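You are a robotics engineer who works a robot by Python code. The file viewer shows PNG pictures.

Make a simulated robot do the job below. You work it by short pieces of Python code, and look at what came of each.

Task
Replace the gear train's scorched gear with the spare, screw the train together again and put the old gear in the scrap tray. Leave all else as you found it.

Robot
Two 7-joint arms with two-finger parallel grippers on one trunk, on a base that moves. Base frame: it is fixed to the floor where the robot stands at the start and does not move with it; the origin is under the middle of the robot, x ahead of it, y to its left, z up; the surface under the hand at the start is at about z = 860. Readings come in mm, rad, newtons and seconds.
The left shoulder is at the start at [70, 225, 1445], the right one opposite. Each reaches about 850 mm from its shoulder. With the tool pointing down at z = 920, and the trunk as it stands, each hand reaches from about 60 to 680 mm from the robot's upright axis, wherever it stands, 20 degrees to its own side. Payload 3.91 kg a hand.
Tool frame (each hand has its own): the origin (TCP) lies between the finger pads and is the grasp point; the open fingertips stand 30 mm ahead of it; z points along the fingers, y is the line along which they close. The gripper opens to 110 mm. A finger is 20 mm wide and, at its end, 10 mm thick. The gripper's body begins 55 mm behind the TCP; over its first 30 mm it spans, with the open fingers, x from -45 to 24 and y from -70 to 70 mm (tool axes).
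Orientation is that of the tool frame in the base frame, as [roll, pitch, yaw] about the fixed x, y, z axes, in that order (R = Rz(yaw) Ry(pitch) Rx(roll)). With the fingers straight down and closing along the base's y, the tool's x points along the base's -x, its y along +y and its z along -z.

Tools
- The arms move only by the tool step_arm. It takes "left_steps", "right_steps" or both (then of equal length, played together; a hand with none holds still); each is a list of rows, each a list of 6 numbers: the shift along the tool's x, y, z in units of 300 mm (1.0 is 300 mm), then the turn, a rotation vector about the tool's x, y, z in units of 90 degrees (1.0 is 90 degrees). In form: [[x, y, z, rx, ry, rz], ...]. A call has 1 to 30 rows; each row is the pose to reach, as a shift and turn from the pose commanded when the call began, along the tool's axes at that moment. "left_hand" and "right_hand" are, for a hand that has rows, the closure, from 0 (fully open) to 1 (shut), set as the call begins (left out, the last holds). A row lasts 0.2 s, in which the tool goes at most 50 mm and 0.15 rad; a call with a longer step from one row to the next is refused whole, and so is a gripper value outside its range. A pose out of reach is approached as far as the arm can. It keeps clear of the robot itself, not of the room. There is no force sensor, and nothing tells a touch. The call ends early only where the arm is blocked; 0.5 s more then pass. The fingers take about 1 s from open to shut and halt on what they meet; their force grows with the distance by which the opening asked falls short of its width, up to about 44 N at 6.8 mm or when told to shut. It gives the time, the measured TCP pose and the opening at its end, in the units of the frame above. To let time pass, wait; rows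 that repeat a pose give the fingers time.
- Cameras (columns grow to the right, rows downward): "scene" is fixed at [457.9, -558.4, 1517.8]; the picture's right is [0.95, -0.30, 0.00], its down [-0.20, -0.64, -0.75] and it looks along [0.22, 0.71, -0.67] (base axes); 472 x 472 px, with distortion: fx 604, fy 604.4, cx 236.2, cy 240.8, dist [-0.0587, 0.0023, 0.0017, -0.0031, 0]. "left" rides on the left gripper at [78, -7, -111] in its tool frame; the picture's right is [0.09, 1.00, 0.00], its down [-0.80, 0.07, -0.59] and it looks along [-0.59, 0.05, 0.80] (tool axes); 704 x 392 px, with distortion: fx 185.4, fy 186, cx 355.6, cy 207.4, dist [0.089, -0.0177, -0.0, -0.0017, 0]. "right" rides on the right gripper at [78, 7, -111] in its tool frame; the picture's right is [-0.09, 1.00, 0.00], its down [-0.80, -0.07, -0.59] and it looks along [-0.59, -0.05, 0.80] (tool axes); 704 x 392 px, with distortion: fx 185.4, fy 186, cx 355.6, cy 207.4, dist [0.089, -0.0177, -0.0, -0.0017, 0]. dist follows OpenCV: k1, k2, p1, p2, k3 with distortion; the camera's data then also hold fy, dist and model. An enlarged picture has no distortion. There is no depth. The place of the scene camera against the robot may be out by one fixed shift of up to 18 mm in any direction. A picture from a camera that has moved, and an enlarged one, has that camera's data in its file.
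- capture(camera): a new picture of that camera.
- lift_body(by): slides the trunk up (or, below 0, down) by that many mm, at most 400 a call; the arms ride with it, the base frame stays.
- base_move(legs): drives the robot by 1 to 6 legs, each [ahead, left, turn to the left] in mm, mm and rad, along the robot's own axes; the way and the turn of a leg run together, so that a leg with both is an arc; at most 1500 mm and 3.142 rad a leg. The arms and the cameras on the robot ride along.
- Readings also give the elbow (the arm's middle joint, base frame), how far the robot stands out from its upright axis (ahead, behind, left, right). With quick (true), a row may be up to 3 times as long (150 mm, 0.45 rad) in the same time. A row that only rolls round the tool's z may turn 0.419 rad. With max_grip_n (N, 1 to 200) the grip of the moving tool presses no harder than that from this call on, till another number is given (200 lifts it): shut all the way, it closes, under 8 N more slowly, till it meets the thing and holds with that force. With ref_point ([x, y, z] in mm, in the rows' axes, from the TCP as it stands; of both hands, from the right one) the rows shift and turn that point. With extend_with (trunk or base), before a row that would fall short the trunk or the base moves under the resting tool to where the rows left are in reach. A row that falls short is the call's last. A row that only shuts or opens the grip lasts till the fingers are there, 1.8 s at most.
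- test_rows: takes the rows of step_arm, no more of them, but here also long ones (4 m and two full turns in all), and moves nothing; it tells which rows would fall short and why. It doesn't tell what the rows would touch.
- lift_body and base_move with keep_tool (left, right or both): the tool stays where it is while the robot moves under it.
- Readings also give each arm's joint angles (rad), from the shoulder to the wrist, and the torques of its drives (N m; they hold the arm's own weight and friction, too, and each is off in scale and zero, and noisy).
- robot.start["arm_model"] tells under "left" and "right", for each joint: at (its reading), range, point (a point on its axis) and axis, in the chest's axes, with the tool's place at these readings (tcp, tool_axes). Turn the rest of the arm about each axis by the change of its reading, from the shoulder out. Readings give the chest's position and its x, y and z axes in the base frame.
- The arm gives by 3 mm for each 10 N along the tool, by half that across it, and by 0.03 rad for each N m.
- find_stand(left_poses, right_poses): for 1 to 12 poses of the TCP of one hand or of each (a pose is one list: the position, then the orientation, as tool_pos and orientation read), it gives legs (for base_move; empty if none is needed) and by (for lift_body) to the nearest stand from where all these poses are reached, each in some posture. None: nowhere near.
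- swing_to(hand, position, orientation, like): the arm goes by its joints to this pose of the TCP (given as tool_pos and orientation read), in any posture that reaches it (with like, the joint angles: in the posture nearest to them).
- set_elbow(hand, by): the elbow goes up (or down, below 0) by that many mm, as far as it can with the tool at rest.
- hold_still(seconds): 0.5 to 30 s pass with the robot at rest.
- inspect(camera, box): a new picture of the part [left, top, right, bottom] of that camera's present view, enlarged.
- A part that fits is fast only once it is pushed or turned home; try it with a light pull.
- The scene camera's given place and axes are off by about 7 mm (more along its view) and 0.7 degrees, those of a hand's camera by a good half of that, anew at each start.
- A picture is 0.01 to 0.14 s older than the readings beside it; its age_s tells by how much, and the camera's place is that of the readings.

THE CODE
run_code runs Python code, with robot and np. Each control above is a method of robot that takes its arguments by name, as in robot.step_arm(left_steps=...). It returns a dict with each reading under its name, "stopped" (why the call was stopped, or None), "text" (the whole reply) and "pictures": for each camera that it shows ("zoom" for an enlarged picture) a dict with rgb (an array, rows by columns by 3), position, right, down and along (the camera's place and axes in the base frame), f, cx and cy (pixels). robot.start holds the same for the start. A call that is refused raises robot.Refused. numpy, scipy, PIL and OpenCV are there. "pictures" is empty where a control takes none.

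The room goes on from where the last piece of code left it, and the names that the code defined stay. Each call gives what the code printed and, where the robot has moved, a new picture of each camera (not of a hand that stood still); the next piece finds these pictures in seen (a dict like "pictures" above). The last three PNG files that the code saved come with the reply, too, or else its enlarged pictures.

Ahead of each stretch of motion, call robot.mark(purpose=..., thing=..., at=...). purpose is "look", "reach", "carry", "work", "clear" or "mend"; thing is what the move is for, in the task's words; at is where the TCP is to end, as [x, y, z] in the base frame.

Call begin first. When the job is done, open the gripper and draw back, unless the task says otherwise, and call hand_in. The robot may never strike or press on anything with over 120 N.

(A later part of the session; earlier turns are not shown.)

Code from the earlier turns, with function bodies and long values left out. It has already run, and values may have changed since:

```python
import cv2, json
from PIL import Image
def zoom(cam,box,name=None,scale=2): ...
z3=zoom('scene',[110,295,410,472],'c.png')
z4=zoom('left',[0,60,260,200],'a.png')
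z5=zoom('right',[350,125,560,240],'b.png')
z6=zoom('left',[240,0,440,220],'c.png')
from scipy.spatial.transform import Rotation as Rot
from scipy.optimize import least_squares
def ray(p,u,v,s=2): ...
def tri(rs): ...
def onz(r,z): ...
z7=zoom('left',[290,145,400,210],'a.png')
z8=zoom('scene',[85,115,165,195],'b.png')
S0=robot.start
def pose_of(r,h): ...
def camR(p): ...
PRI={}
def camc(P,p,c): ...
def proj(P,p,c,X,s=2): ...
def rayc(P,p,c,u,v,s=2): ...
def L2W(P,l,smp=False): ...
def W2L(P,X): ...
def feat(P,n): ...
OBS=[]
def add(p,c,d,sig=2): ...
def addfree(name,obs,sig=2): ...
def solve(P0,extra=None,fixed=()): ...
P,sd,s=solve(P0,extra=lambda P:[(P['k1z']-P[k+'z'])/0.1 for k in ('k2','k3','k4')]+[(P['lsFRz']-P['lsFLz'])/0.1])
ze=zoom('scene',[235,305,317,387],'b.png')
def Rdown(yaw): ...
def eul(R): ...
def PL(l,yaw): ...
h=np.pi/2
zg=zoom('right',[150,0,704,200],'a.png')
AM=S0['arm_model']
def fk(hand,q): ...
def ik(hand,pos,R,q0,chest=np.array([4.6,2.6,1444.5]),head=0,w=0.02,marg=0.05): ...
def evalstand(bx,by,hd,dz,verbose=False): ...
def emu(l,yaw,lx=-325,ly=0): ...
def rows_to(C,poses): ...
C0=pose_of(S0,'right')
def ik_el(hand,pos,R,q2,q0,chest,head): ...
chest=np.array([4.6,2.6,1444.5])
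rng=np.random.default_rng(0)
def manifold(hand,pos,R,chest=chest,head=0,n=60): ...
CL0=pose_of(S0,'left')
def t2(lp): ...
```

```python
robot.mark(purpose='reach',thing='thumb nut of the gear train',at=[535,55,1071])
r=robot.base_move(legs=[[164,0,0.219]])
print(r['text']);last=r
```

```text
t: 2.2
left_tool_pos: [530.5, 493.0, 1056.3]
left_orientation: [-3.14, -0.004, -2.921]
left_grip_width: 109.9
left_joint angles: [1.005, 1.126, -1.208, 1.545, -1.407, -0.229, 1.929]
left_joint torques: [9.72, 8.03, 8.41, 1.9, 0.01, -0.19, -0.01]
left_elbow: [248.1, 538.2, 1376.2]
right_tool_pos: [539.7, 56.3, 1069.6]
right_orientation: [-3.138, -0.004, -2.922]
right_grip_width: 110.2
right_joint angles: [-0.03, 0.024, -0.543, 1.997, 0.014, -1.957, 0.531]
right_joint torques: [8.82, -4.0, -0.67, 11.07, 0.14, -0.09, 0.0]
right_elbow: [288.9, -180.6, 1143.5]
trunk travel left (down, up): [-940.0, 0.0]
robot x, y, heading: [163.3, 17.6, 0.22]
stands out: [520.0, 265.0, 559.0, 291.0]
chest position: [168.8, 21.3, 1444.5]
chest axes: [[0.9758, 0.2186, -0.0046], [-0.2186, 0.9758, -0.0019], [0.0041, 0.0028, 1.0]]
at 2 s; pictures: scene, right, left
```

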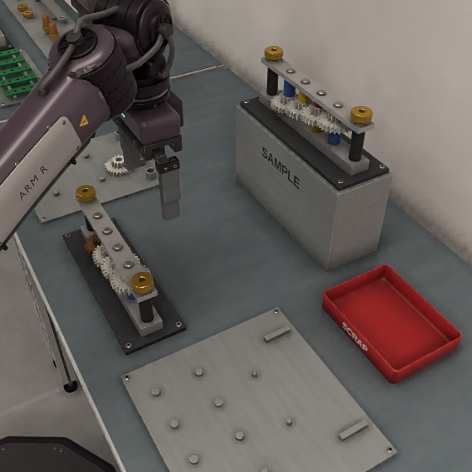

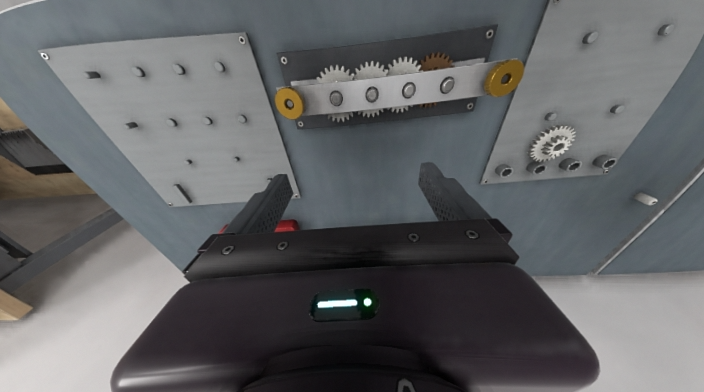

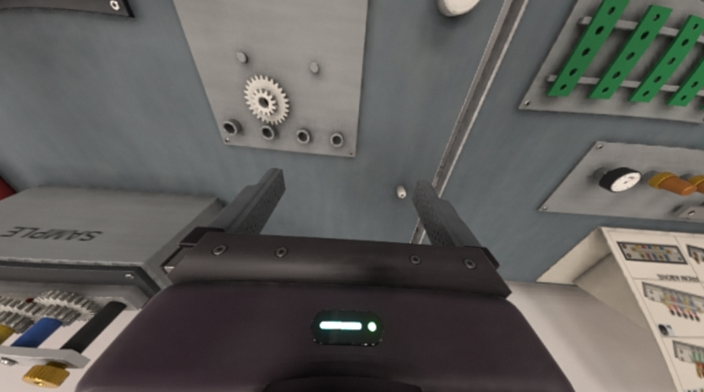

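```python
from scipy import ndimage as ndi
from PIL import ImageDraw
CAMS={}
def refresh(*cs):
    for c in cs: CAMS[c]=robot.capture(camera=c)['pictures'][c]
def rawproj(c,X):
    p=CAMS[c];o,R=camc(P,p,c);x=(np.atleast_2d(X)-o)@R;x=x[:,:2]/x[:,2:3]
    k1,k2,p1,p2,k3=p['dist'];r2=(x**2).sum(1,keepdims=True)
    xd=x*(1+k1*r2+k2*r2**2)+np.c_[2*p1*x[:,0]*x[:,1]+p2*(r2[:,0]+2*x[:,0]**2),p1*(r2[:,0]+2*x[:,1]**2)+2*p2*x[:,0]*x[:,1]]
    return xd*[p['f'],p['fy']]+[p['cx'],p['cy']]
def zoomat(c,l,half=15,name=None,hz=0):
    pts=np.array([L2W(P,np.array(l)+[a*half,b*half,d*hz]) for a in(-1,1) for b in(-1,1) for d in (-1,1)])
    uv=rawproj(c,pts);lo=uv.min(0);hi=uv.max(0);ce=(lo+hi)/2
    H,W=CAMS[c]['rgb'].shape[:2]
    k=max((hi-lo)[0]/W,(hi-lo)[1]/H,1/6.0);k=min(k,1)
    w,hh=W*k,H*k
    x0=np.clip(ce[0]-w/2,0,W-w);y0=np.clip(ce[1]-hh/2,0,H-hh)
    return zoom(c,[x0,y0,x0+w,y0+hh],name)
def samp(p,c,Lpts,PP=None,gray=False):
    PP=PP or P
    sh=Lpts.shape[:-1];uv=proj(PP,p,c,L2W(PP,Lpts.reshape(-1,3)),1)
    im=p['rgb'].astype(float)
    out=np.stack([ndi.map_coordinates(im[...,k],[uv[:,1],uv[:,0]],order=1,mode='constant') for k in range(3)],-1).reshape(sh+(3,))
    return out.mean(-1) if gray else out
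def rect(p,c,l,half,n=300):
    g=(np.arange(n)+0.5)/n*2*half-half
    Y,X=np.meshgrid(-g,-g)
    return samp(p,c,np.stack([X+l[0],Y+l[1],np.full_like(X,l[2])],-1))
def fitc(p,c,l,r,sr=3.0,arc=None,sign=0,fixr=False,chan=None,it=(2.0,0.8,0.5)):
    # coarse search of a circle of radius r in plane z=l[2], then robust edge fit. sign +1: brighter outside
    l=np.array(l,float);th=np.linspace(*(arc or (0,2*np.pi)),90,endpoint=arc is not None)
    n=int(2*(r+sr+2)*10);half=n/20
    im=rect(p,c,l,half,n);g=im.mean(-1) if chan is None else im@np.array(chan,float)
    g=np.log(np.clip(g,0,None)+25) if chan is None else g/60
    gx=-ndi.gaussian_filter(g,2,order=(1,0));gy=-ndi.gaussian_filter(g,2,order=(0,1))
    def G(X,Y):
        co=[(half-X)*10-0.5,(half-Y)*10-0.5]
        return ndi.map_coordinates(gx,co,order=1),ndi.map_coordinates(gy,co,order=1)
    ct,st=np.cos(th),np.sin(th)
    d=np.arange(-sr,sr+.01,0.2);DX,DY=np.meshgrid(d,d,indexing='ij')
    a,b=G(DX[...,None]+r*ct,DY[...,None]+r*st);v=a*ct+b*st
    v=np.abs(v) if sign==0 else v*sign
    sc=np.tanh(v/0.03).mean(-1);i=np.unravel_index(sc.argmax(),sc.shape);x=np.array([DX[i],DY[i],r])
    for w in (0.6,0.4):
        rr=np.arange(-w,w+.01,0.04)
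        a,b=G(x[0]+(x[2]+rr[:,None])*ct,x[1]+(x[2]+rr[:,None])*st);v=a*ct+b*st
        v=np.abs(v) if sign==0 else v*sign
        j=v.argmax(0);wt=np.sqrt(np.tanh(np.clip(v.max(0),0,None)/0.03))*((j>0)&(j<len(rr)-1))
        ex=x[0]+(x[2]+rr[j])*ct;ey=x[1]+(x[2]+rr[j])*st
        s=least_squares(lambda y:np.r_[wt*(np.hypot(ex-y[0],ey-y[1])-y[2]),(y[2]-r)*(30 if fixr else 0.3)],x,loss='cauchy',f_scale=0.08);x=s.x
    L=l+[x[0],x[1],0]
    k=240/n;vis=Image.fromarray(im.astype(np.uint8)).resize((240,240));dr=ImageDraw.Draw(vis)
    for t in th[::3]:
        u=(half-x[1]-x[2]*np.sin(t))*10*k;v_=(half-x[0]-x[2]*np.cos(t))*10*k;dr.ellipse([u-1,v_-1,u+1,v_+1],fill=(0,255,0))
    return L,x[2],vis
def montage(vs,name,cols=6):
    vs=list(vs);w,hh=vs[0][1].size;cols=min(cols,len(vs));rows=(len(vs)+cols-1)//cols
    M=Image.new('RGB',(w*cols,hh*rows));
    for i,(t,v) in enumerate(vs):
        v=v.copy();ImageDraw.Draw(v).text((3,3),str(t),fill=(255,255,0));M.paste(v,((i%cols)*w,(i//cols)*hh))
    M.save(name)
refresh('scene','left','right')
r1a=zoomat('right',[0,80,50],70,'a.png',40)
r1b=zoomat('right',[0,-70,50],70,'b.png',40)
r1c=zoomat('right',[30,-270,12],95,'c.png')
```

```text
at 2 s; pictures: a.png, b.png, c.png
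```

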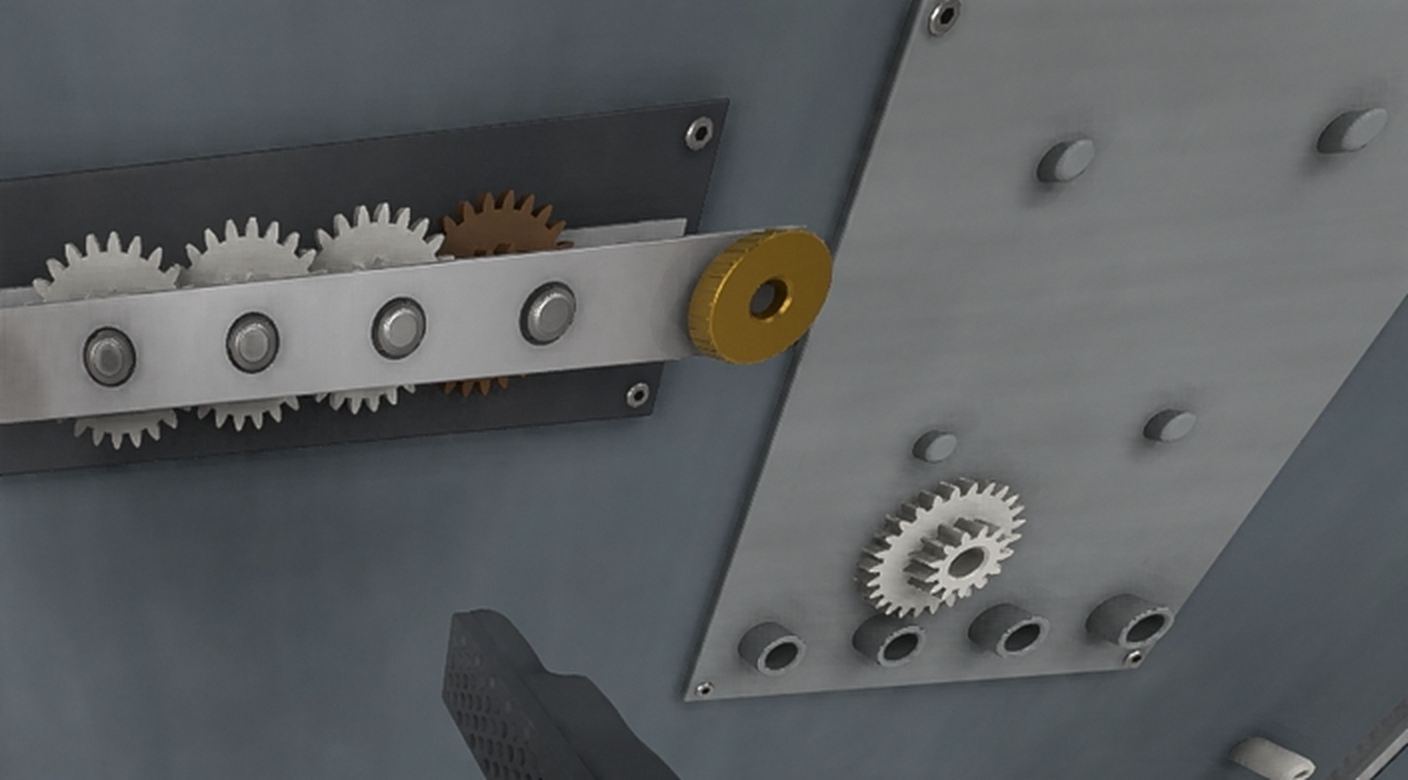

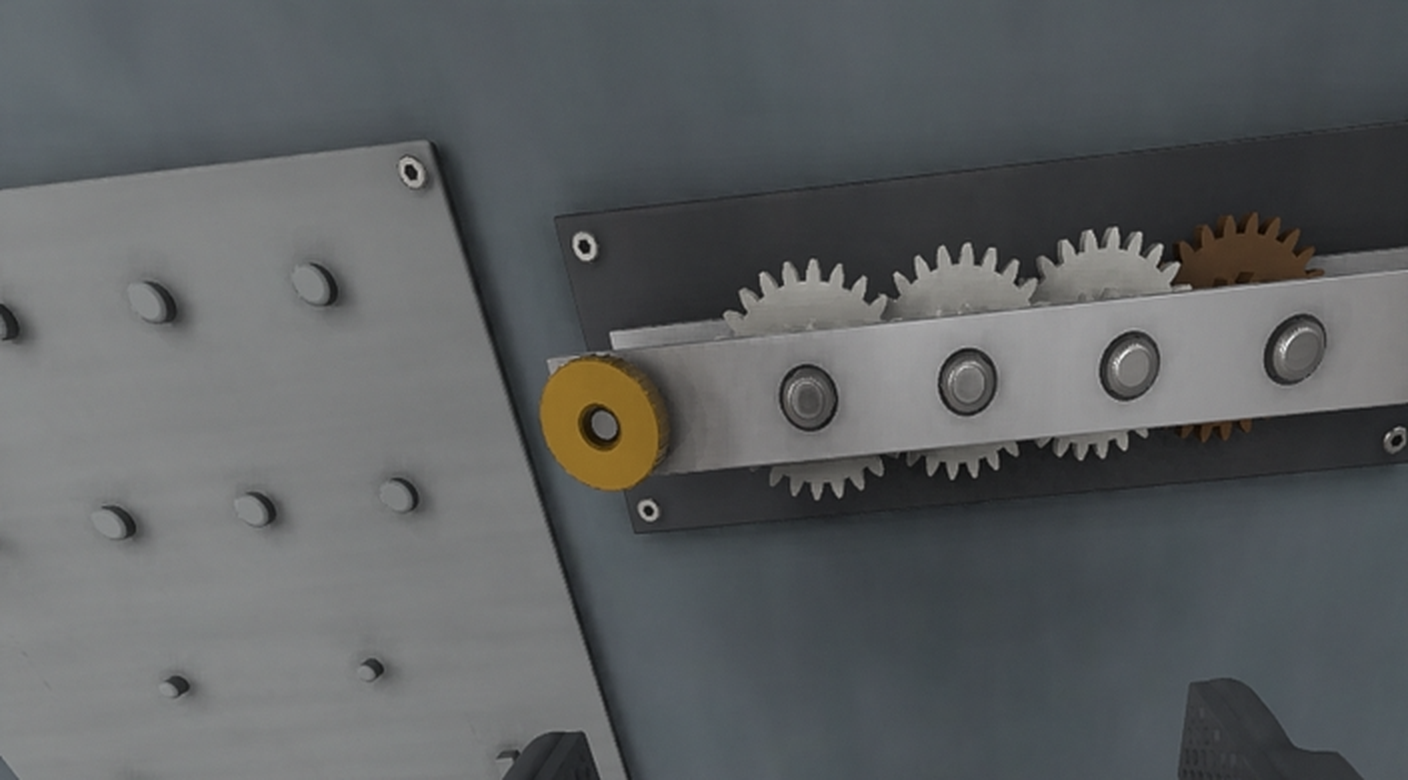

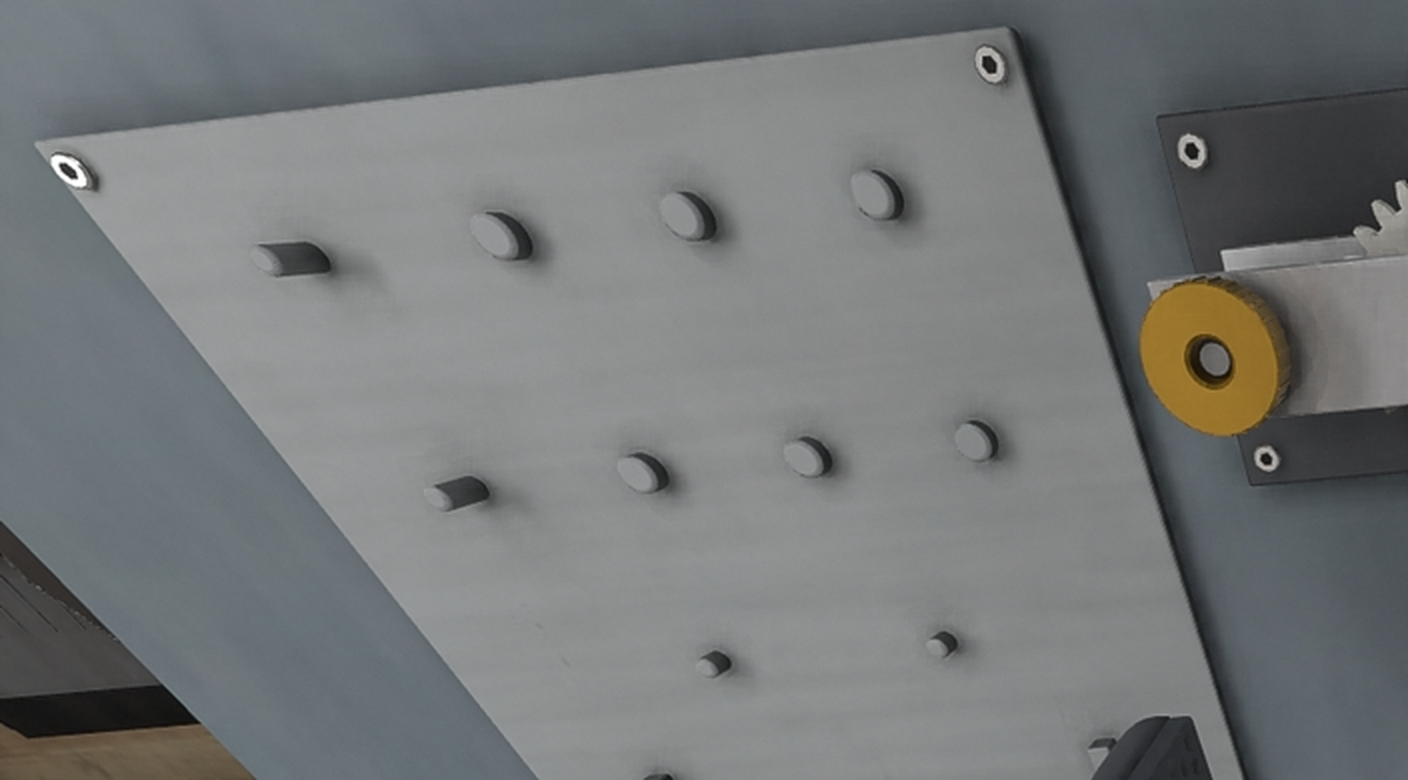

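```python
VIEW={'n':0}
def vid_of(p,c):
    if c=='scene': return None
    key=(c,)+tuple(np.round(np.r_[p['position'],p['along']*100],2))
    if key not in VIEW: VIEW[key]='v%d'%VIEW['n'];VIEW['n']+=1
    return VIEW[key]
K6=('tx','ty','tz','rx','ry','rz')
def camc(P,p,c):
    if '_R' not in p: p['_R']=camR(p);p['_v']=vid_of(p,c)
    R=p['_R'];x=np.array([P[c+k] for k in K6]);v=p['_v']
    if v and v+'tx' in P: x=x+np.array([P[v+k] for k in K6])
    return np.array(p['position'])+R@x[:3], R@cv2.Rodrigues(x[3:])[0]
def Rz(a): c,s=np.cos(a),np.sin(a);return np.array([[c,-s,0],[s,c,0],[0,0,1.]])
def L2W(P,l,smp=False):
    a=P['sa'] if smp else P['a']; o=np.array([P['sx'],P['sy'],P['sz']] if smp else [P['cx'],P['cy'],P['z0']])
    return o+np.array(l,float)@Rz(a).T
_feat0=feat
def feat(P,n):
    if n[0]=='L': return L2W(P,[P[n[1]+'_x'],P[n[1]+'_y'],P[n[2]]])
    return _feat0(P,n)
def addview(p,c):
    v=vid_of(p,c)
    if v and v+'tx' not in P:
        for k in K6: P[v+k]=0.0;PRI[v+k]=(0,0.4 if k[0]=='t' else 0.0012)
def newL(name,x,y,zkey):
    P[name+'_x']=x;P[name+'_y']=y;return ('L',name,zkey)
P['zscr']=6.7;P['zpeg']=10.5;P['znp']=12.5;P['zgp']=12.5
def loc(p,c,uv,z): return W2L(P,onz(rayc(P,p,c,*uv),P['z0']+z))
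SCR=[('scr',a,b) for a in(-1,1) for b in(-1,1)]
for nm,p,c,uv in (('rsNL',r1c,'right',(989,65)),('rsNR',r1c,'right',(68,171)),('rsFL',ze,'scene',(473,64)),('rsFR',z3,'scene',(878,826)),('lsNR',z6,'left',(407,181)),('lsNL',z6,'left',(987,78)),('lsFR2',z7,'left',(296,719)),('lsFL2',z8,'scene',(494,171))):
    l=loc(p,c,uv,6.7);SCR.append(newL(nm,l[0],l[1],'zscr'));print(nm,l)
def inview(p,c,X,m=12):
    o,R=camc(P,p,c)
    if ((X-o)@R)[2]<20: return False
    u,v=proj(P,p,c,X,1)[0];H,W=p['rgb'].shape[:2];return m<u<W-m and m<v<H-m
def screwfit(p,c,n,sr=3):
    l=W2L(P,feat(P,n));L,r,vis=fitc(p,c,l,1.7,sr=sr,sign=1)
    g=rect(p,c,L,4,80).mean(-1);yy,xx=np.mgrid[:80,:80];rr=np.hypot(yy-39.5,xx-39.5)/10
    a,b=g[rr<1.1].mean(),g[(rr>2.3)&(rr<3.0)].mean()
    ok=(a<0.55*b) and (g[rr<1.1].max()<0.75*b) and 1.4<r<2.1
    return ok,L,r,vis
def screws(c,pics=None,sr=3,show=None,names=None):
    out=[];vs=[]
    for n in names or SCR:
        X=feat(P,n)
        if pics is None:
            if not inview(CAMS[c],c,X,-60): continue
            u,v=rawproj(c,X)[0];H,W=CAMS[c]['rgb'].shape[:2]
            if not(5<u<W-5 and 5<v<H-5): continue
            p=zoomat(c,W2L(P,X),8)
        else:
            ps=[p for p in pics if inview(p,c,X)]
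            if not ps: continue
            p=max(ps,key=lambda p:p['f'])
        ok,L,r,vis=screwfit(p,c,n,sr)
        vs.append((f'{n[1:]} {ok} {r:.2f}',vis))
        if ok: out.append((p,c,n,proj(P,p,c,L2W(P,L))[0],L-W2L(P,X)))
    return out,vs
allv=[];NEW=[]
for c,pics in (('scene',None),('right',None),('left',None),('right',[z5,zg]),('left',[z4,z6,z7])):
    o,vs=screws(c,pics);NEW+=o;allv+=[(c[0]+t,v) for t,v in vs]
    for a in o: print(c,a[2],a[4][:2])
montage(allv,'a.png',8)
```

```text
rsNL [ -56.59 -170.79    6.7 ]
rsNR [ -57.   -416.44    6.7 ]
rsFL [ 167.27 -170.21    6.7 ]
rsFR [ 166.87 -414.92    6.7 ]
lsNR [-57.9  189.56   6.7 ]
lsNL [-58.21 380.69   6.7 ]
lsFR2 [166.83 190.99   6.7 ]
lsFL2 [166.64 381.12   6.7 ]
scene ('scr', -1, -1) [-0.01  0.07]
scene ('scr', -1, 1) [-0.14  0.42]
scene ('scr', 1, -1) [-0.15 -0.04]
scene ('L', 'rsNL', 'zscr') [-1.04  0.82]
scene ('L', 'rsFL', 'zscr') [0.1  0.02]
scene ('L', 'rsFR', 'zscr') [ 0.75 -0.05]
scene ('L', 'lsNR', 'zscr') [0.11 2.65]
right ('scr', -1, -1) [1.17 0.43]
right ('scr', -1, 1) [1.51 0.75]
right ('scr', 1, -1) [1.03 0.32]
right ('scr', 1, 1) [1.3  0.76]
right ('L', 'rsNL', 'zscr') [-0.05  0.15]
right ('L', 'rsNR', 'zscr') [0.04 0.05]
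right ('L', 'rsFL', 'zscr') [ 1.64 -1.03]
right ('L', 'rsFR', 'zscr') [ 1.99 -2.47]
right ('L', 'lsFR2', 'zscr') [2.12 0.87]
right ('L', 'lsFL2', 'zscr') [2.37 0.72]
left ('L', 'lsFR2', 'zscr') [ 2.92 -1.43]
left ('L', 'lsFL2', 'zscr') [ 2.49 -0.79]
right ('scr', -1, -1) [ 0.14 -0.24]
right ('scr', -1, 1) [0.18 0.27]
right ('scr', 1, 1) [-2.24  2.94]
right ('L', 'lsFR2', 'zscr') [0.78 0.35]
left ('scr', -1, -1) [ 0.39 -0.61]
left ('scr', -1, 1) [ 0.04 -0.42]
left ('scr', 1, -1) [-0.53 -2.15]
left ('L', 'lsFR2', 'zscr') [ 0.29 -0.12]
at 2 s; pictures: a.png
```

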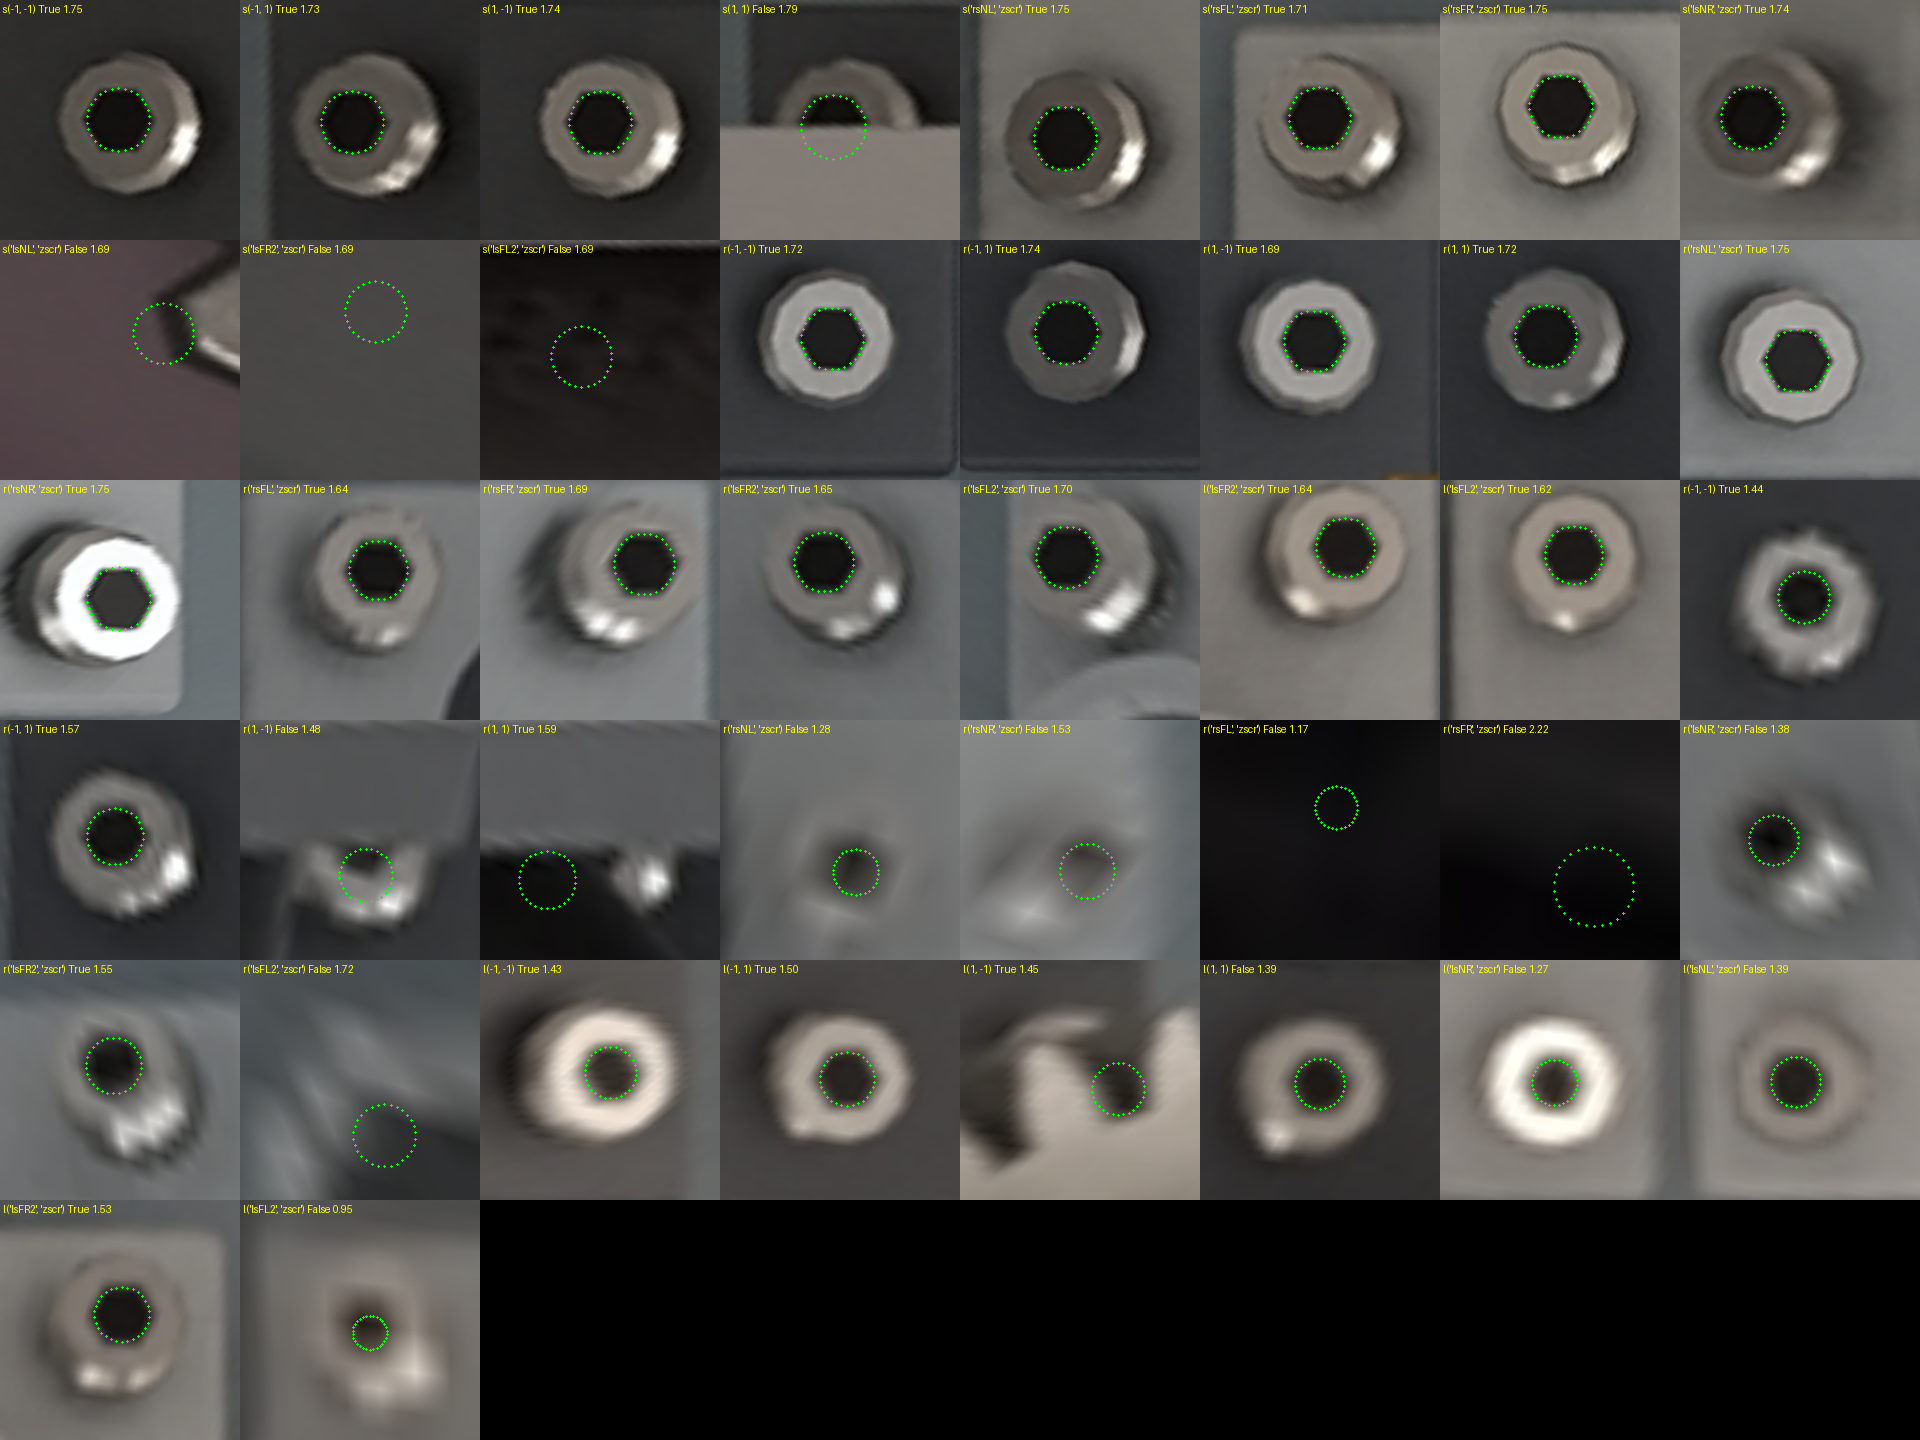

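```python
def oldpic(p): return any(p is q for q in (z4,z5,z6,z7,zg))
for p,c,n,uv,d in NEW:
    if oldpic(p) and n in (('scr',1,1),('scr',1,-1)): continue
    OBS.append((p,c,n,uv,1.0))
for p,c,n,uv in ((z6,'left','lsNR',(407,181)),(z6,'left','lsNL',(987,78)),(z8,'scene','lsFL2',(494,171))): OBS.append((p,c,('L',n,'zscr'),np.array(uv,float),1.5))
for i,o in enumerate(OBS):
    if o[4]==2: OBS[i]=o[:4]+(3.0,)
for o in OBS: addview(o[0],o[1])
def extra(P): return [(P['k1z']-P[k+'z'])/0.1 for k in ('k2','k3','k4')]+[(P['lsFRz']-P['lsFLz'])/0.1,(P['zscr']-6.2)/0.05]
def solve(P0,fixed=()):
    used=set(o[2][1] for o in OBS if o[2][0]=='L');usedz=set(o[2][2] for o in OBS if o[2][0]=='L')
    keys=[k for k in P0 if k not in fixed and not(k in('zpeg','znp','zgp') and k not in usedz)]
    groups={}
    for o in OBS: groups.setdefault(id(o[0]),[]).append(o)
    feats=list(set(o[2] for o in OBS));fi={n:i for i,n in enumerate(feats)}
    G=[(g[0][0],g[0][1],[fi[o[2]] for o in g],np.array([o[3] for o in g]),np.array([[o[4]] for o in g])) for g in groups.values()]
    def res(x):
        P=dict(P0);P.update(zip(keys,x));F=np.array([feat(P,n) for n in feats])
        r=[((proj(P,p,c,F[ix])-uv)/sg).ravel() for p,c,ix,uv,sg in G]
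        r.append([(P[k]-m)/s for k,(m,s) in PRI.items()]);r.append(extra(P))
        return np.concatenate(r)
    s=least_squares(res,[P0[k] for k in keys],x_scale='jac',loss='soft_l1',f_scale=2,max_nfev=15)
    P=dict(P0);P.update(zip(keys,s.x))
    sd=dict(zip(keys,np.sqrt(np.diag(np.linalg.pinv(s.jac.T@s.jac)))))
    return P,sd,s
def report(keys=('cx','cy','a','z0','pitch','ny','zn','zs','zr1','zb','pt','zscr')):
    print(' | '.join(f'{k} {P[k]:.4g}+-{sd[k]:.2g}' if k=='a' else f'{k} {P[k]:.2f}+-{sd.get(k,0):.2f}' for k in keys))
    for c in ['scene','left','right']+['v%d'%i for i in range(VIEW['n']) if 'v%dtx'%i in P]:
        print(c,np.array([P[c+k] for k in K6])*[1,1,1,1e3,1e3,1e3], np.array([sd[c+k] for k in K6])*[1,1,1,1e3,1e3,1e3] if c[0]!='v' else '')
    for p,c,n,uv,sig in OBS:
        e=proj(P,p,c,feat(P,n))[0]-uv
        if np.abs(e).max()>2*sig: print('  out',c,p['_v'],n,e)
P,sd,s=solve(P);report()
allv=[]
def circ(c,l,r,tag='',sr=2,**k):
    p=zoomat(c,l,r+5);L,rr,vis=fitc(p,c,l,r,sr=sr,**k);allv.append((f'{c[0]} {tag} r={rr:.2f} {L[0]:.1f},{L[1]:.1f}',vis));return p,L,rr
for c in ('scene','right'):
    for sgn in (-1,1): circ(c,[0,sgn*P['ny'],P['zn']],5.3,'nut')
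    for i in range(1,5): circ(c,[0,(2.5-i)*P['pitch'],P['zr1']],7.1,'hole',sign=1)
    for i in range(1,5): circ(c,[0,(2.5-i)*P['pitch'],P['zs']],4.0,'sh',sr=1)
    for l in ([-35,-212,10.5],[24,-212,10.5],[-35,-263,10.5],[24,-263,10.5]): circ(c,l,5.2,'peg')
    for l in ([84,-248,12.5],[84,-328,12.5]): circ(c,l,3.2,'npeg')
montage(allv,'a.png',8)
```

```text
cx 479.16+-1.89 | cy 87.31+-2.00 | a 0.2183+-0.0026 | z0 860.30+-2.22 | pitch 39.56+-0.19 | ny 107.80+-0.48 | zn 97.30+-0.45 | zs 85.32+-0.38 | zr1 81.14+-0.36 | zb 22.03+-0.27 | pt 5.96+-0.22 | zscr 6.23+-0.05
scene [-0.37 13.84 -0.62 -3.28  0.89 -4.43] [3.28 2.38 3.83 0.85 2.06 1.83]
left [ 2.88 -1.17  0.44  4.53 -1.54  2.2 ] [1.64 1.74 1.77 2.15 2.16 2.34]
right [-0.24  1.27 -1.48  0.31  2.91  1.97] [2.12 1.88 1.84 1.43 1.75 2.28]
v0 [-0.12  0.01 -0.05  0.56  0.2  -0.14] 
v1 [-0.06  0.32  0.06 -0.7  -0.39 -0.58] 
v2 [ 0.15 -0.35 -0.05  0.98  0.3   0.72] 
v3 [ 0.11  0.02  0.01 -0.53 -0.    0.26] 
  out scene None ('pl', -1, -1, 0) [-1.2  -7.13]
  out right v3 ('sh', 4) [6.17 0.4 ]
at 2 s; pictures: a.png
```

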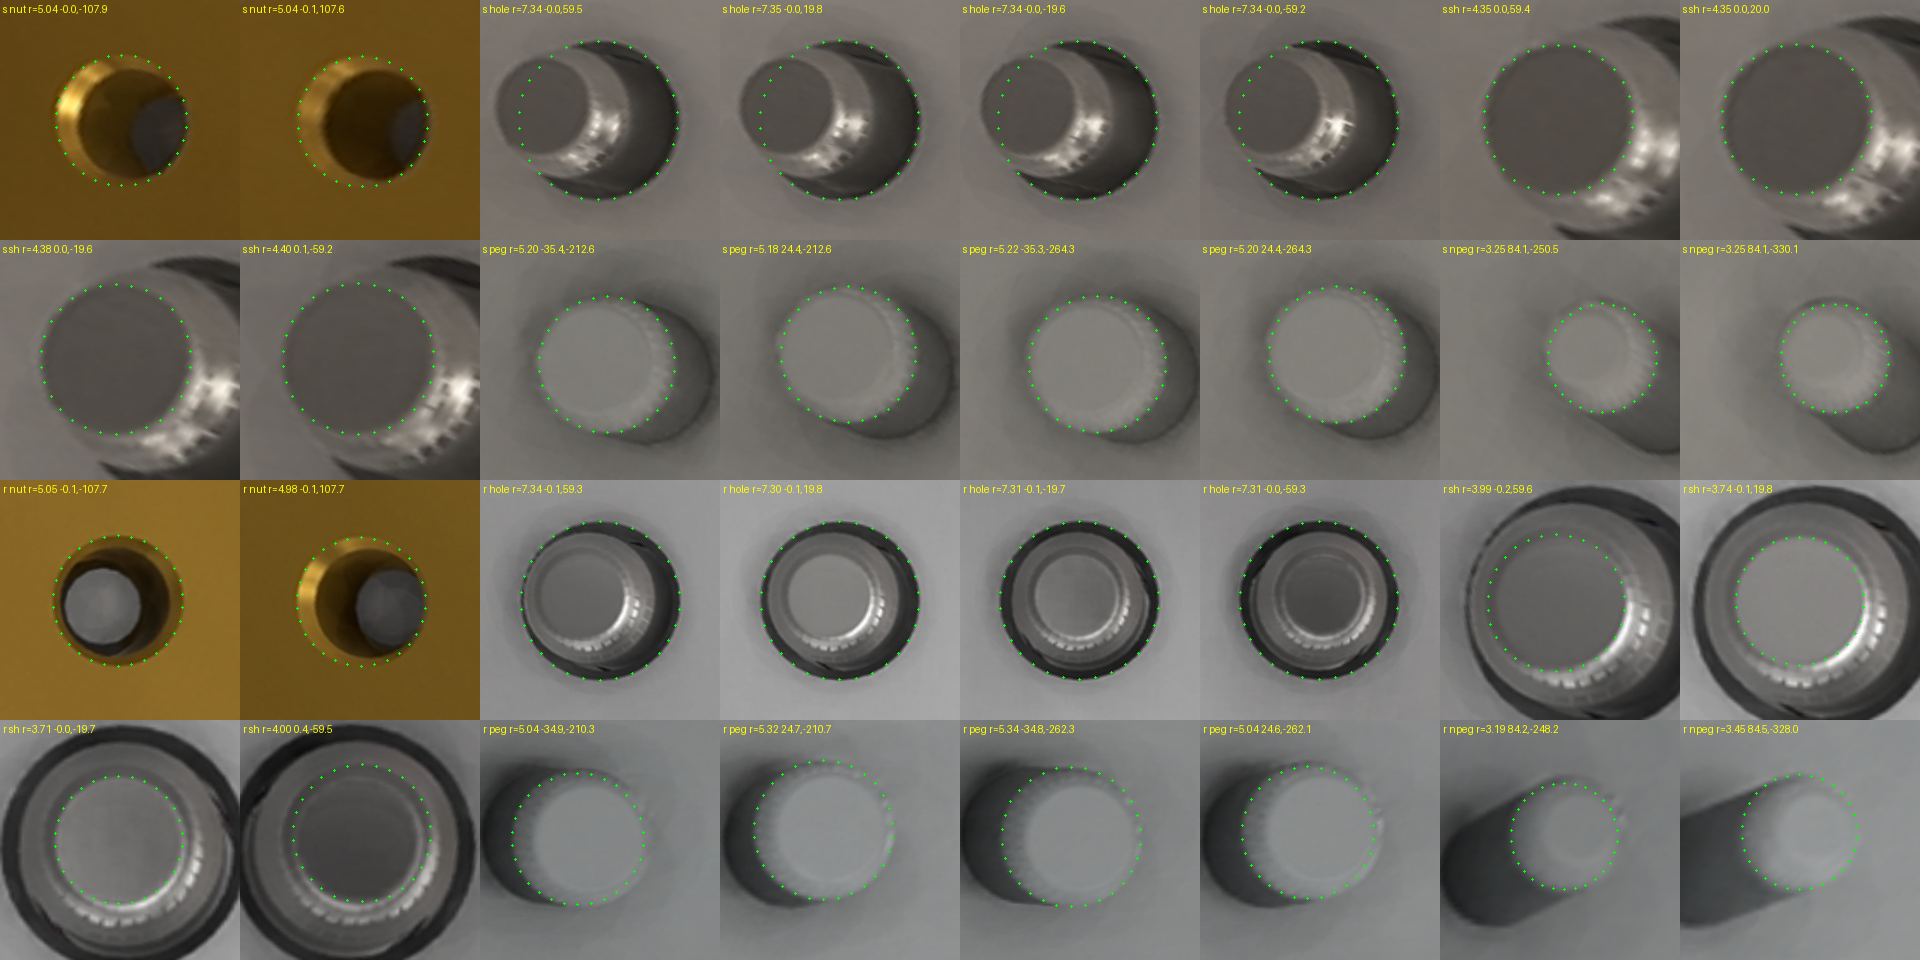

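```python
ST={}
for hd in ('left','right'):
    p,R=pose_of(last,hd)
    ST[hd]=dict(p=p.copy(),R=Rdown(0.22),yaw=0.22-P['a'],e=np.zeros(3),er=np.zeros(3))
def meas(hd,r=None):
    p,R=pose_of(r or last,hd);l=W2L(P,p)
    w=Rot.from_matrix(R@Rdown(P['a']+ST[hd]['yaw']).T).as_rotvec()
    return l,w
def curl(hd): return np.r_[W2L(P,ST[hd]['p']+ST[hd]['e']),ST[hd]['yaw']]
def plan(start,wps,v=42,w=0.14,blend=20,ramp=1.5,n=None):
    # wps: (x,y,z,yaw[,speed]) local; returns rows of (x,y,z,yaw)
    pts=[np.array(start,float)]+[np.array(q[:4],float) for q in wps];sp=[q[4] if len(q)>4 else v for q in wps]
    D=[pts[0]];V=[]
    def line(a,b,s):
        for t in np.linspace(0,1,60)[1:]: D.append(a+(b-a)*t);V.append(s)
    cur=pts[0]
    for i in range(1,len(pts)):
        if i==len(pts)-1: line(cur,pts[i],sp[i-1]);break
        la=np.linalg.norm((pts[i]-pts[i-1])[:3]);lb=np.linalg.norm((pts[i+1]-pts[i])[:3])
        bl=blend[i-1] if isinstance(blend,(list,tuple)) else blend
        fa=min(bl/max(la,1e-6),0.5);fb=min(bl/max(lb,1e-6),0.5)
        A=pts[i]+(pts[i-1]-pts[i])*fa;B=pts[i]+(pts[i+1]-pts[i])*fb
        line(cur,A,sp[i-1])
        for t in np.linspace(0,1,40)[1:]: D.append((1-t)**2*A+2*t*(1-t)*pts[i]+t*t*B);V.append(sp[i-1]*(1-t)+sp[i]*t)
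        cur=B
    D=np.array(D);V=np.array(V);dd=np.diff(D,axis=0)
    dt=np.maximum(np.maximum(np.linalg.norm(dd[:,:3],axis=1)/V,np.abs(dd[:,3])/w),1e-9)
    T=np.r_[0,np.cumsum(dt)];tot=T[-1];rp=min(ramp,tot)
    N=n or max(1,int(np.ceil(tot+rp)));t=np.arange(1,N+1)/N*(tot+rp)
    s=np.where(t<rp,t*t/(2*rp),np.where(t>tot,tot-(tot+rp-t)**2/(2*rp),t-rp/2))
    return np.stack([np.interp(s,T,D[:,k]) for k in range(4)],1)
def mkrows(hd,path):
    S=ST[hd];rows=[];prev=np.zeros(3);poses=[]
    for q in path:
        p=L2W(P,q[:3])-S['e'];R=Rot.from_rotvec(-S['er']).as_matrix()@Rdown(P['a']+q[3])
        rv=Rot.from_matrix(S['R'].T@R).as_rotvec();an=np.linalg.norm(rv)
        if an>1e-6:
            alt=rv/an*(an-2*np.pi)
            if np.linalg.norm(alt-prev)<np.linalg.norm(rv-prev): rv=alt
        prev=rv;rows.append([float(x) for x in np.r_[S['R'].T@(p-S['p'])/300,rv/h]]);poses.append((p,R,q[3]))
    return rows,poses
def test(hd,path):
    rows,_=mkrows(hd,path);return robot.test_rows(**{hd+'_steps':rows})['text']
def show(hd):
    l,w=meas(hd);print(hd,'t',last['t'],'at',l,'yaw %.3f'%ST[hd]['yaw'],'dev',l-curl(hd)[:3],'rot mrad',w*1e3,'grip',last[hd+'_grip_width'],'q',np.array(last[hd+'_joint angles']),'stop',last['stopped'])
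def run(paths,grip=None,**kw):
    global last
    n=max(len(p) for p in paths.values());args=dict(kw);fin={}
    for hd,path in paths.items():
        path=list(path)+[path[-1]]*(n-len(path));rows,poses=mkrows(hd,path);args[hd+'_steps']=rows;fin[hd]=poses[-1]
        if grip and grip.get(hd) is not None: args[hd+'_hand']=float(np.clip(1-grip[hd]/110,0,1))
    last=robot.step_arm(**args)
    for hd in paths:
        ST[hd]['p'],ST[hd]['R'],ST[hd]['yaw']=fin[hd];show(hd)
    if last['stopped'] or 'short' in last['text']: print(last['text']);raise RuntimeError('stopped')
    return last
def mv(hd,wps,grip=None,force=None,**k):
    path=plan(curl(hd),wps,**k)
    return run({hd:path},{hd:grip},**({'max_grip_n':force} if force else {}))
def learn(hd,k=1.0,kr=0.5):
    p,R=pose_of(last,hd);S=ST[hd];S['e']=S['e']+k*(p-S['p']-S['e'])
    S['er']=S['er']+kr*(Rot.from_matrix(R@S['R'].T).as_rotvec()-S['er'])
def mark(purpose,thing,l): robot.mark(purpose=purpose,thing=thing,at=[float(x) for x in L2W(P,l[:3])])
print(curl('right'),curl('left'))
NY=P['ny']
pa=[[20,-80,170,-1.0],[0,-NY,150,-2.0]]+[[0,-NY,118,y] for y in np.arange(-2.4,-4.5,-0.2)]
print([round(p[3],1) for p in pa]);print(test('right',pa))
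pa=[[20,-80,170,-1.0],[0,-NY,150,-2.0],[0,-NY,150,-3.0]]+[[0,-NY,118,y] for y in np.arange(-3.0,3.2,0.3)]
print([round(p[3],1) for p in pa]);print(test('right',pa))
```

```text
[ 52.39 -43.38 209.3    0.  ] [137.97 384.95 196.     0.  ]
[-1.0, -2.0, np.float64(-2.4), np.float64(-2.6), np.float64(-2.8), np.float64(-3.0), np.float64(-3.2), np.float64(-3.4), np.float64(-3.6), np.float64(-3.8), np.float64(-4.0), np.float64(-4.2), np.float64(-4.4)]
right hand would fall short: row 9, 10, 11, 12, 13 (row 9: joint 5, 7 at its end (1 is at the shoulder); short by 0.0 mm and 0.157 rad; another posture of the arm reaches the last pose; with extend_with the robot looks for a place from which the rows are in reach)
[-1.0, -2.0, -3.0, np.float64(-3.0), np.float64(-2.7), np.float64(-2.4), np.float64(-2.1), np.float64(-1.8), np.float64(-1.5), np.float64(-1.2), np.float64(-0.9), np.float64(-0.6), np.float64(-0.3), np.float64(-0.0), np.float64(0.3), np.float64(0.6), np.float64(0.9), np.float64(1.2), np.float64(1.5), np.float64(1.8), np.float64(2.1), np.float64(2.4), np.float64(2.7), np.float64(3.0)]
right hand would fall short: row 16, 17, 18, 19, 20, 21, 22, 23, 24 (row 16: the arm would meet the robot's body; short by 0.0 mm and 0.192 rad; another posture of the arm reaches the last pose; with extend_with the robot looks for a place from which the rows are in reach)
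at 2 s; pictures: scene
```

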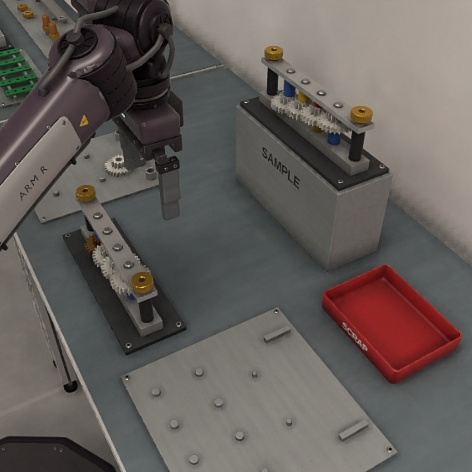

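```python
CH=np.array(last['chest position']);HD=0.22
def fkl(hd,q):
    p,R,pts,_=fk(hd,q);Rc=Rz(HD)
    return W2L(P,Rc@p+CH),Rz(-P['a'])@Rc@R,np.array([W2L(P,Rc@x+CH) for x in pts])
q0=np.array(last['right_joint angles'])
for seed in ([0.95,0.62,-1.6,1.9,-1.35,-0.55,2.4],[1.15,0.6,-1.85,1.9,-1.2,-0.45,2.5],[1.3,0.55,-2.0,1.9,-1.1,-0.4,2.5]):
    q1,e,er=ik('right',L2W(P,[0,-NY,175]),Rdown(P['a']+0.3),np.array(seed),CH,HD,w=0.05)
    print(q1,e,er,fkl('right',q1)[2][3])
    for t in np.linspace(0,1,9):
        p,R,pts=fkl('right',q0+(q1-q0)*t)
        cs=np.array([p+R@c for c in ([0,65,30],[0,-65,30],[0,105,-55],[0,-105,-55],[100,0,-100])])
        print('  ',p,'tilt %.2f'%np.arccos(-R[2,2]),'low %.0f'%cs[:,2].min(),'maxX %.0f'%cs[:,0].max())
```

```text
[ 1.15  0.65 -1.65  2.04 -1.42 -0.45  2.64] 0.0007331005001350273 2.3864042365895407e-06 [ -23.05 -390.6   480.87]
code25:12: RuntimeWarning: invalid value encountered in arccos
  print('  ',p,'tilt %.2f'%np.arccos(-R[2,2]),'low %.0f'%cs[:,2].min(),'maxX %.0f'%cs[:,0].max())
   [ 49.78 -44.26 212.6 ] tilt nan low 182 maxX 50
   [ 97.18  -4.62 247.22] tilt 0.33 low 218 maxX 111
   [117.53  41.03 277.24] tilt 0.58 low 249 maxX 144
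   [112.36  80.77 290.47] tilt 0.73 low 261 maxX 151
   [ 90.14 101.79 281.22] tilt 0.77 low 250 maxX 136
   [ 61.85  94.07 252.82] tilt 0.69 low 218 maxX 110
   [ 36.17  53.41 216.32] tilt 0.52 low 178 maxX 80
   [ 16.35 -17.13 186.18] tilt 0.28 low 148 maxX 56
   [   0.  -107.8  175. ] tilt nan low 145 maxX 31
[ 1.26  0.64 -1.78  2.05 -1.33 -0.4   2.67] 0.00040497697291974545 8.259337114973389e-07 [ -11.81 -387.2   503.39]
   [ 49.78 -44.26 212.6 ] tilt nan low 182 maxX 50
   [ 98.76   1.47 252.34] tilt 0.34 low 223 maxX 113
   [117.48  52.52 286.55] tilt 0.60 low 257 maxX 146
   [108.78  95.94 301.43] tilt 0.76 low 272 maxX 149
   [ 83.22 118.09 290.84] tilt 0.80 low 259 maxX 132
   [ 53.63 108.67 259.05] tilt 0.72 low 224 maxX 104
   [ 29.35  63.94 218.88] tilt 0.54 low 180 maxX 75
   [ 12.84 -11.95 186.46] tilt 0.29 low 148 maxX 55
   [   0.  -107.8  175. ] tilt nan low 145 maxX 31
[ 1.39  0.6  -1.93  2.07 -1.23 -0.34  2.7 ] 0.00042533129271737544 9.068774712035637e-07 [   1.26 -379.11  532.59]
   [ 49.78 -44.26 212.6 ] tilt nan low 182 maxX 50
   [100.42   9.64 259.13] tilt 0.36 low 229 maxX 116
   [116.37  67.84 298.96] tilt 0.64 low 269 maxX 146
   [102.33 116.07 316.01] tilt 0.81 low 285 maxX 145
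   [ 71.88 139.66 303.47] tilt 0.85 low 271 maxX 123
   [ 40.51 128.01 266.95] tilt 0.76 low 231 maxX 93
   [ 18.51  77.94 221.8 ] tilt 0.56 low 182 maxX 67
   [  7.2   -5.01 186.46] tilt 0.30 low 147 maxX 52
   [   0.  -107.8  175. ] tilt nan low 145 maxX 31
at 2 s; pictures: none, as the robot has not moved
```

```python
tl=[0,-NY,160];ty=0.15
q1,e,er=ik('right',L2W(P,tl),Rdown(P['a']+ty),np.array([1.15,0.6,-1.85,1.9,-1.2,-0.45,2.6]),CH,HD,w=0.05);print(q1)
mark('reach','right thumb nut',tl)
last=robot.swing_to(hand='right',position=[float(x) for x in L2W(P,tl)],orientation=[float(x) for x in eul(Rdown(P['a']+ty))],like=[float(x) for x in q1])
ST['right'].update(p=L2W(P,tl),R=Rdown(P['a']+ty),yaw=ty)
print(last['text']);show('right')
```

```text
[ 1.23  0.63 -1.79  2.02 -1.3  -0.43  2.78]
t: 5.8
left_tool_pos: [530.7, 493.9, 1057.4]
left_orientation: [-3.14, -0.003, -2.921]
left_grip_width: 109.9
left_joint angles: [1.007, 1.131, -1.206, 1.552, -1.41, -0.227, 1.93]
left_joint torques: [10.31, 7.36, 8.12, 1.67, 0.01, -0.2, -0.06]
left_elbow: [247.4, 537.0, 1371.3]
right_tool_pos: [503.3, -17.8, 1020.0]
right_orientation: [3.141, 0.001, -2.771]
right_grip_width: 110.2
right_joint angles: [1.189, 0.649, -1.737, 2.032, -1.339, -0.452, 2.775]
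right_joint torques: [15.15, -0.77, 4.02, 4.04, 0.19, 0.01, -0.07]
right_elbow: [543.3, -298.6, 1346.4]
trunk travel left (down, up): [-940.0, 0.0]
robot x, y, heading: [163.3, 17.6, 0.22]
stands out: [518.0, 265.0, 559.0, 457.0]
chest position: [168.2, 20.2, 1441.3]
chest axes: [[0.9758, 0.2187, -0.0038], [-0.2187, 0.9758, -0.0011], [0.0034, 0.0019, 1.0]]
right t 5.8 at [   0.81 -107.84  159.7 ] yaw 0.150 dev [ 0.81 -0.04 -0.3 ] rot mrad [ 0.91 -0.72  2.32] grip 110.2 q [ 1.19  0.65 -1.74  2.03 -1.34 -0.45  2.77] stop None
at 6 s; pictures: scene, right
```

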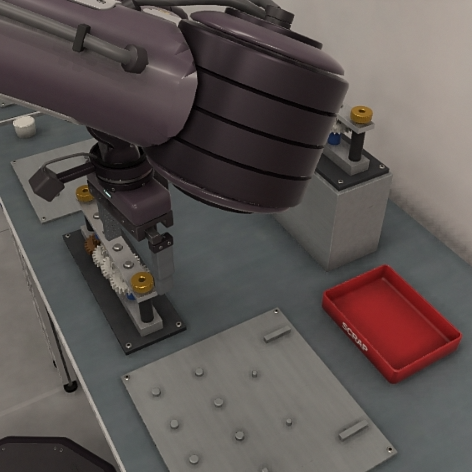

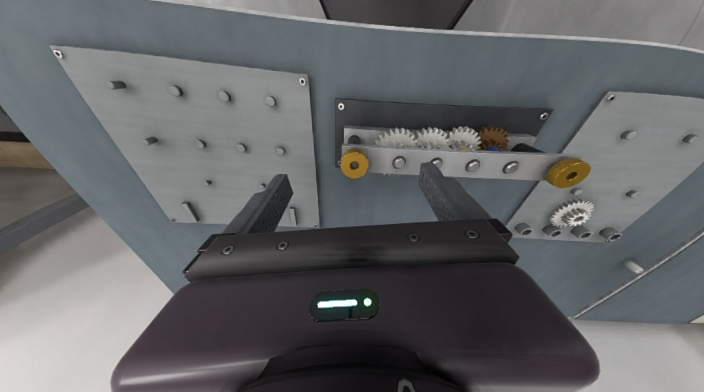

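```python
refresh('scene','right')
def addscrews(c,sr=3,name=None,sig=1.0,names=None):
    o,vs=screws(c,sr=sr,names=names)
    for p,c_,n,uv,d in o: OBS.append((p,c_,n,uv,sig));addview(p,c_)
    print(c,'screws',[(a[2][1] if a[2][0]=='L' else a[2][1:],np.round(a[4][:2],1).tolist()) for a in o])
    if name: montage(vs,name,8)
addscrews('right')
allv=[]
for sgn in (-1,1):
    p,L,rr=circ('right',[0,sgn*P['ny'],P['zn']],5.05,'nut');OBS.append((p,'right',('nut',sgn),proj(P,p,'right',L2W(P,L))[0],1.5));print(L,rr)
P,sd,s=solve(P);report()
def toolpts(hd,pts,r=None):
    p,R=pose_of(r or last,hd);return p+np.array(pts,float)@R.T
def overlay(p,c,polys,name,s=2,PP=None):
    im=Image.fromarray(p['rgb']).resize((p['rgb'].shape[1]*s,p['rgb'].shape[0]*s),Image.LANCZOS);dr=ImageDraw.Draw(im)
    for X in polys:
        uv=proj(PP or P,p,c,X,s);dr.line([tuple(x) for x in uv],fill=(0,255,0),width=1)
    im.save(name)
def fingerpolys(hd):
    w=last[hd+'_grip_width']/2;out=[]
    for sg in(-1,1):
        for y in (w,w+10): out.append(toolpts(hd,[[10,sg*y,0],[10,sg*y,30],[-10,sg*y,30],[-10,sg*y,0]]))
    return out
fa=zoom('right',[222,160,340,226]);fb=zoom('right',[385,150,503,216])
overlay(fa,'right',fingerpolys('right'),'a.png');overlay(fb,'right',fingerpolys('right'),'b.png')
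fs=zoom('scene',[115,225,195,305]);overlay(fs,'scene',fingerpolys('right'),'c.png')
```

```text
right screws [((-1, -1), [-0.4, -2.2]), ((-1, 1), [-0.3, -2.5]), ('rsNL', [-0.5, -2.3]), ('rsNR', [-0.7, -2.5]), ('rsFL', [-0.5, -2.4]), ('rsFR', [-0.4, -2.8]), ('lsNR', [-0.3, -2.9]), ('lsFL2', [-0.4, -3.1])]
[  -0.63 -109.93   97.3 ] 5.03680872998227
[ -0.61 104.97  97.3 ] 5.027374155185464
cx 480.04+-1.69 | cy 86.84+-1.51 | a 0.2176+-0.0025 | z0 859.87+-2.12 | pitch 39.64+-0.17 | ny 108.00+-0.37 | zn 97.30+-0.36 | zs 85.41+-0.34 | zr1 81.21+-0.32 | zb 21.99+-0.26 | pt 5.89+-0.21 | zscr 6.21+-0.05
scene [ 0.46 14.4  -2.41 -3.15  1.5  -4.05] [2.98 2.07 3.17 0.79 1.95 1.73]
left [ 3.   -0.44  0.93  4.06 -2.24  2.71] [1.43 1.69 1.72 2.13 2.09 2.25]
right [-0.35  2.25 -1.15  1.11  2.79  2.43] [1.64 1.81 1.78 1.03 1.64 2.13]
v0 [-0.59 -0.03 -0.1   0.38 -0.29 -0.1 ] 
v1 [-0.04  0.28  0.06 -0.54 -0.32 -0.57] 
v2 [ 0.11 -0.28 -0.04  0.78  0.19  0.74] 
v3 [-0.2  -0.12 -0.09 -0.38 -0.45  0.18] 
v4 [1.11 0.23 0.18 0.07 0.96 0.07] 
  out scene None ('pl', -1, -1, 0) [-1.19 -7.66]
  out scene None ('pl', 1, -1, 0) [-0.53 -6.03]
at 6 s; pictures: a.png, b.png, c.png
```

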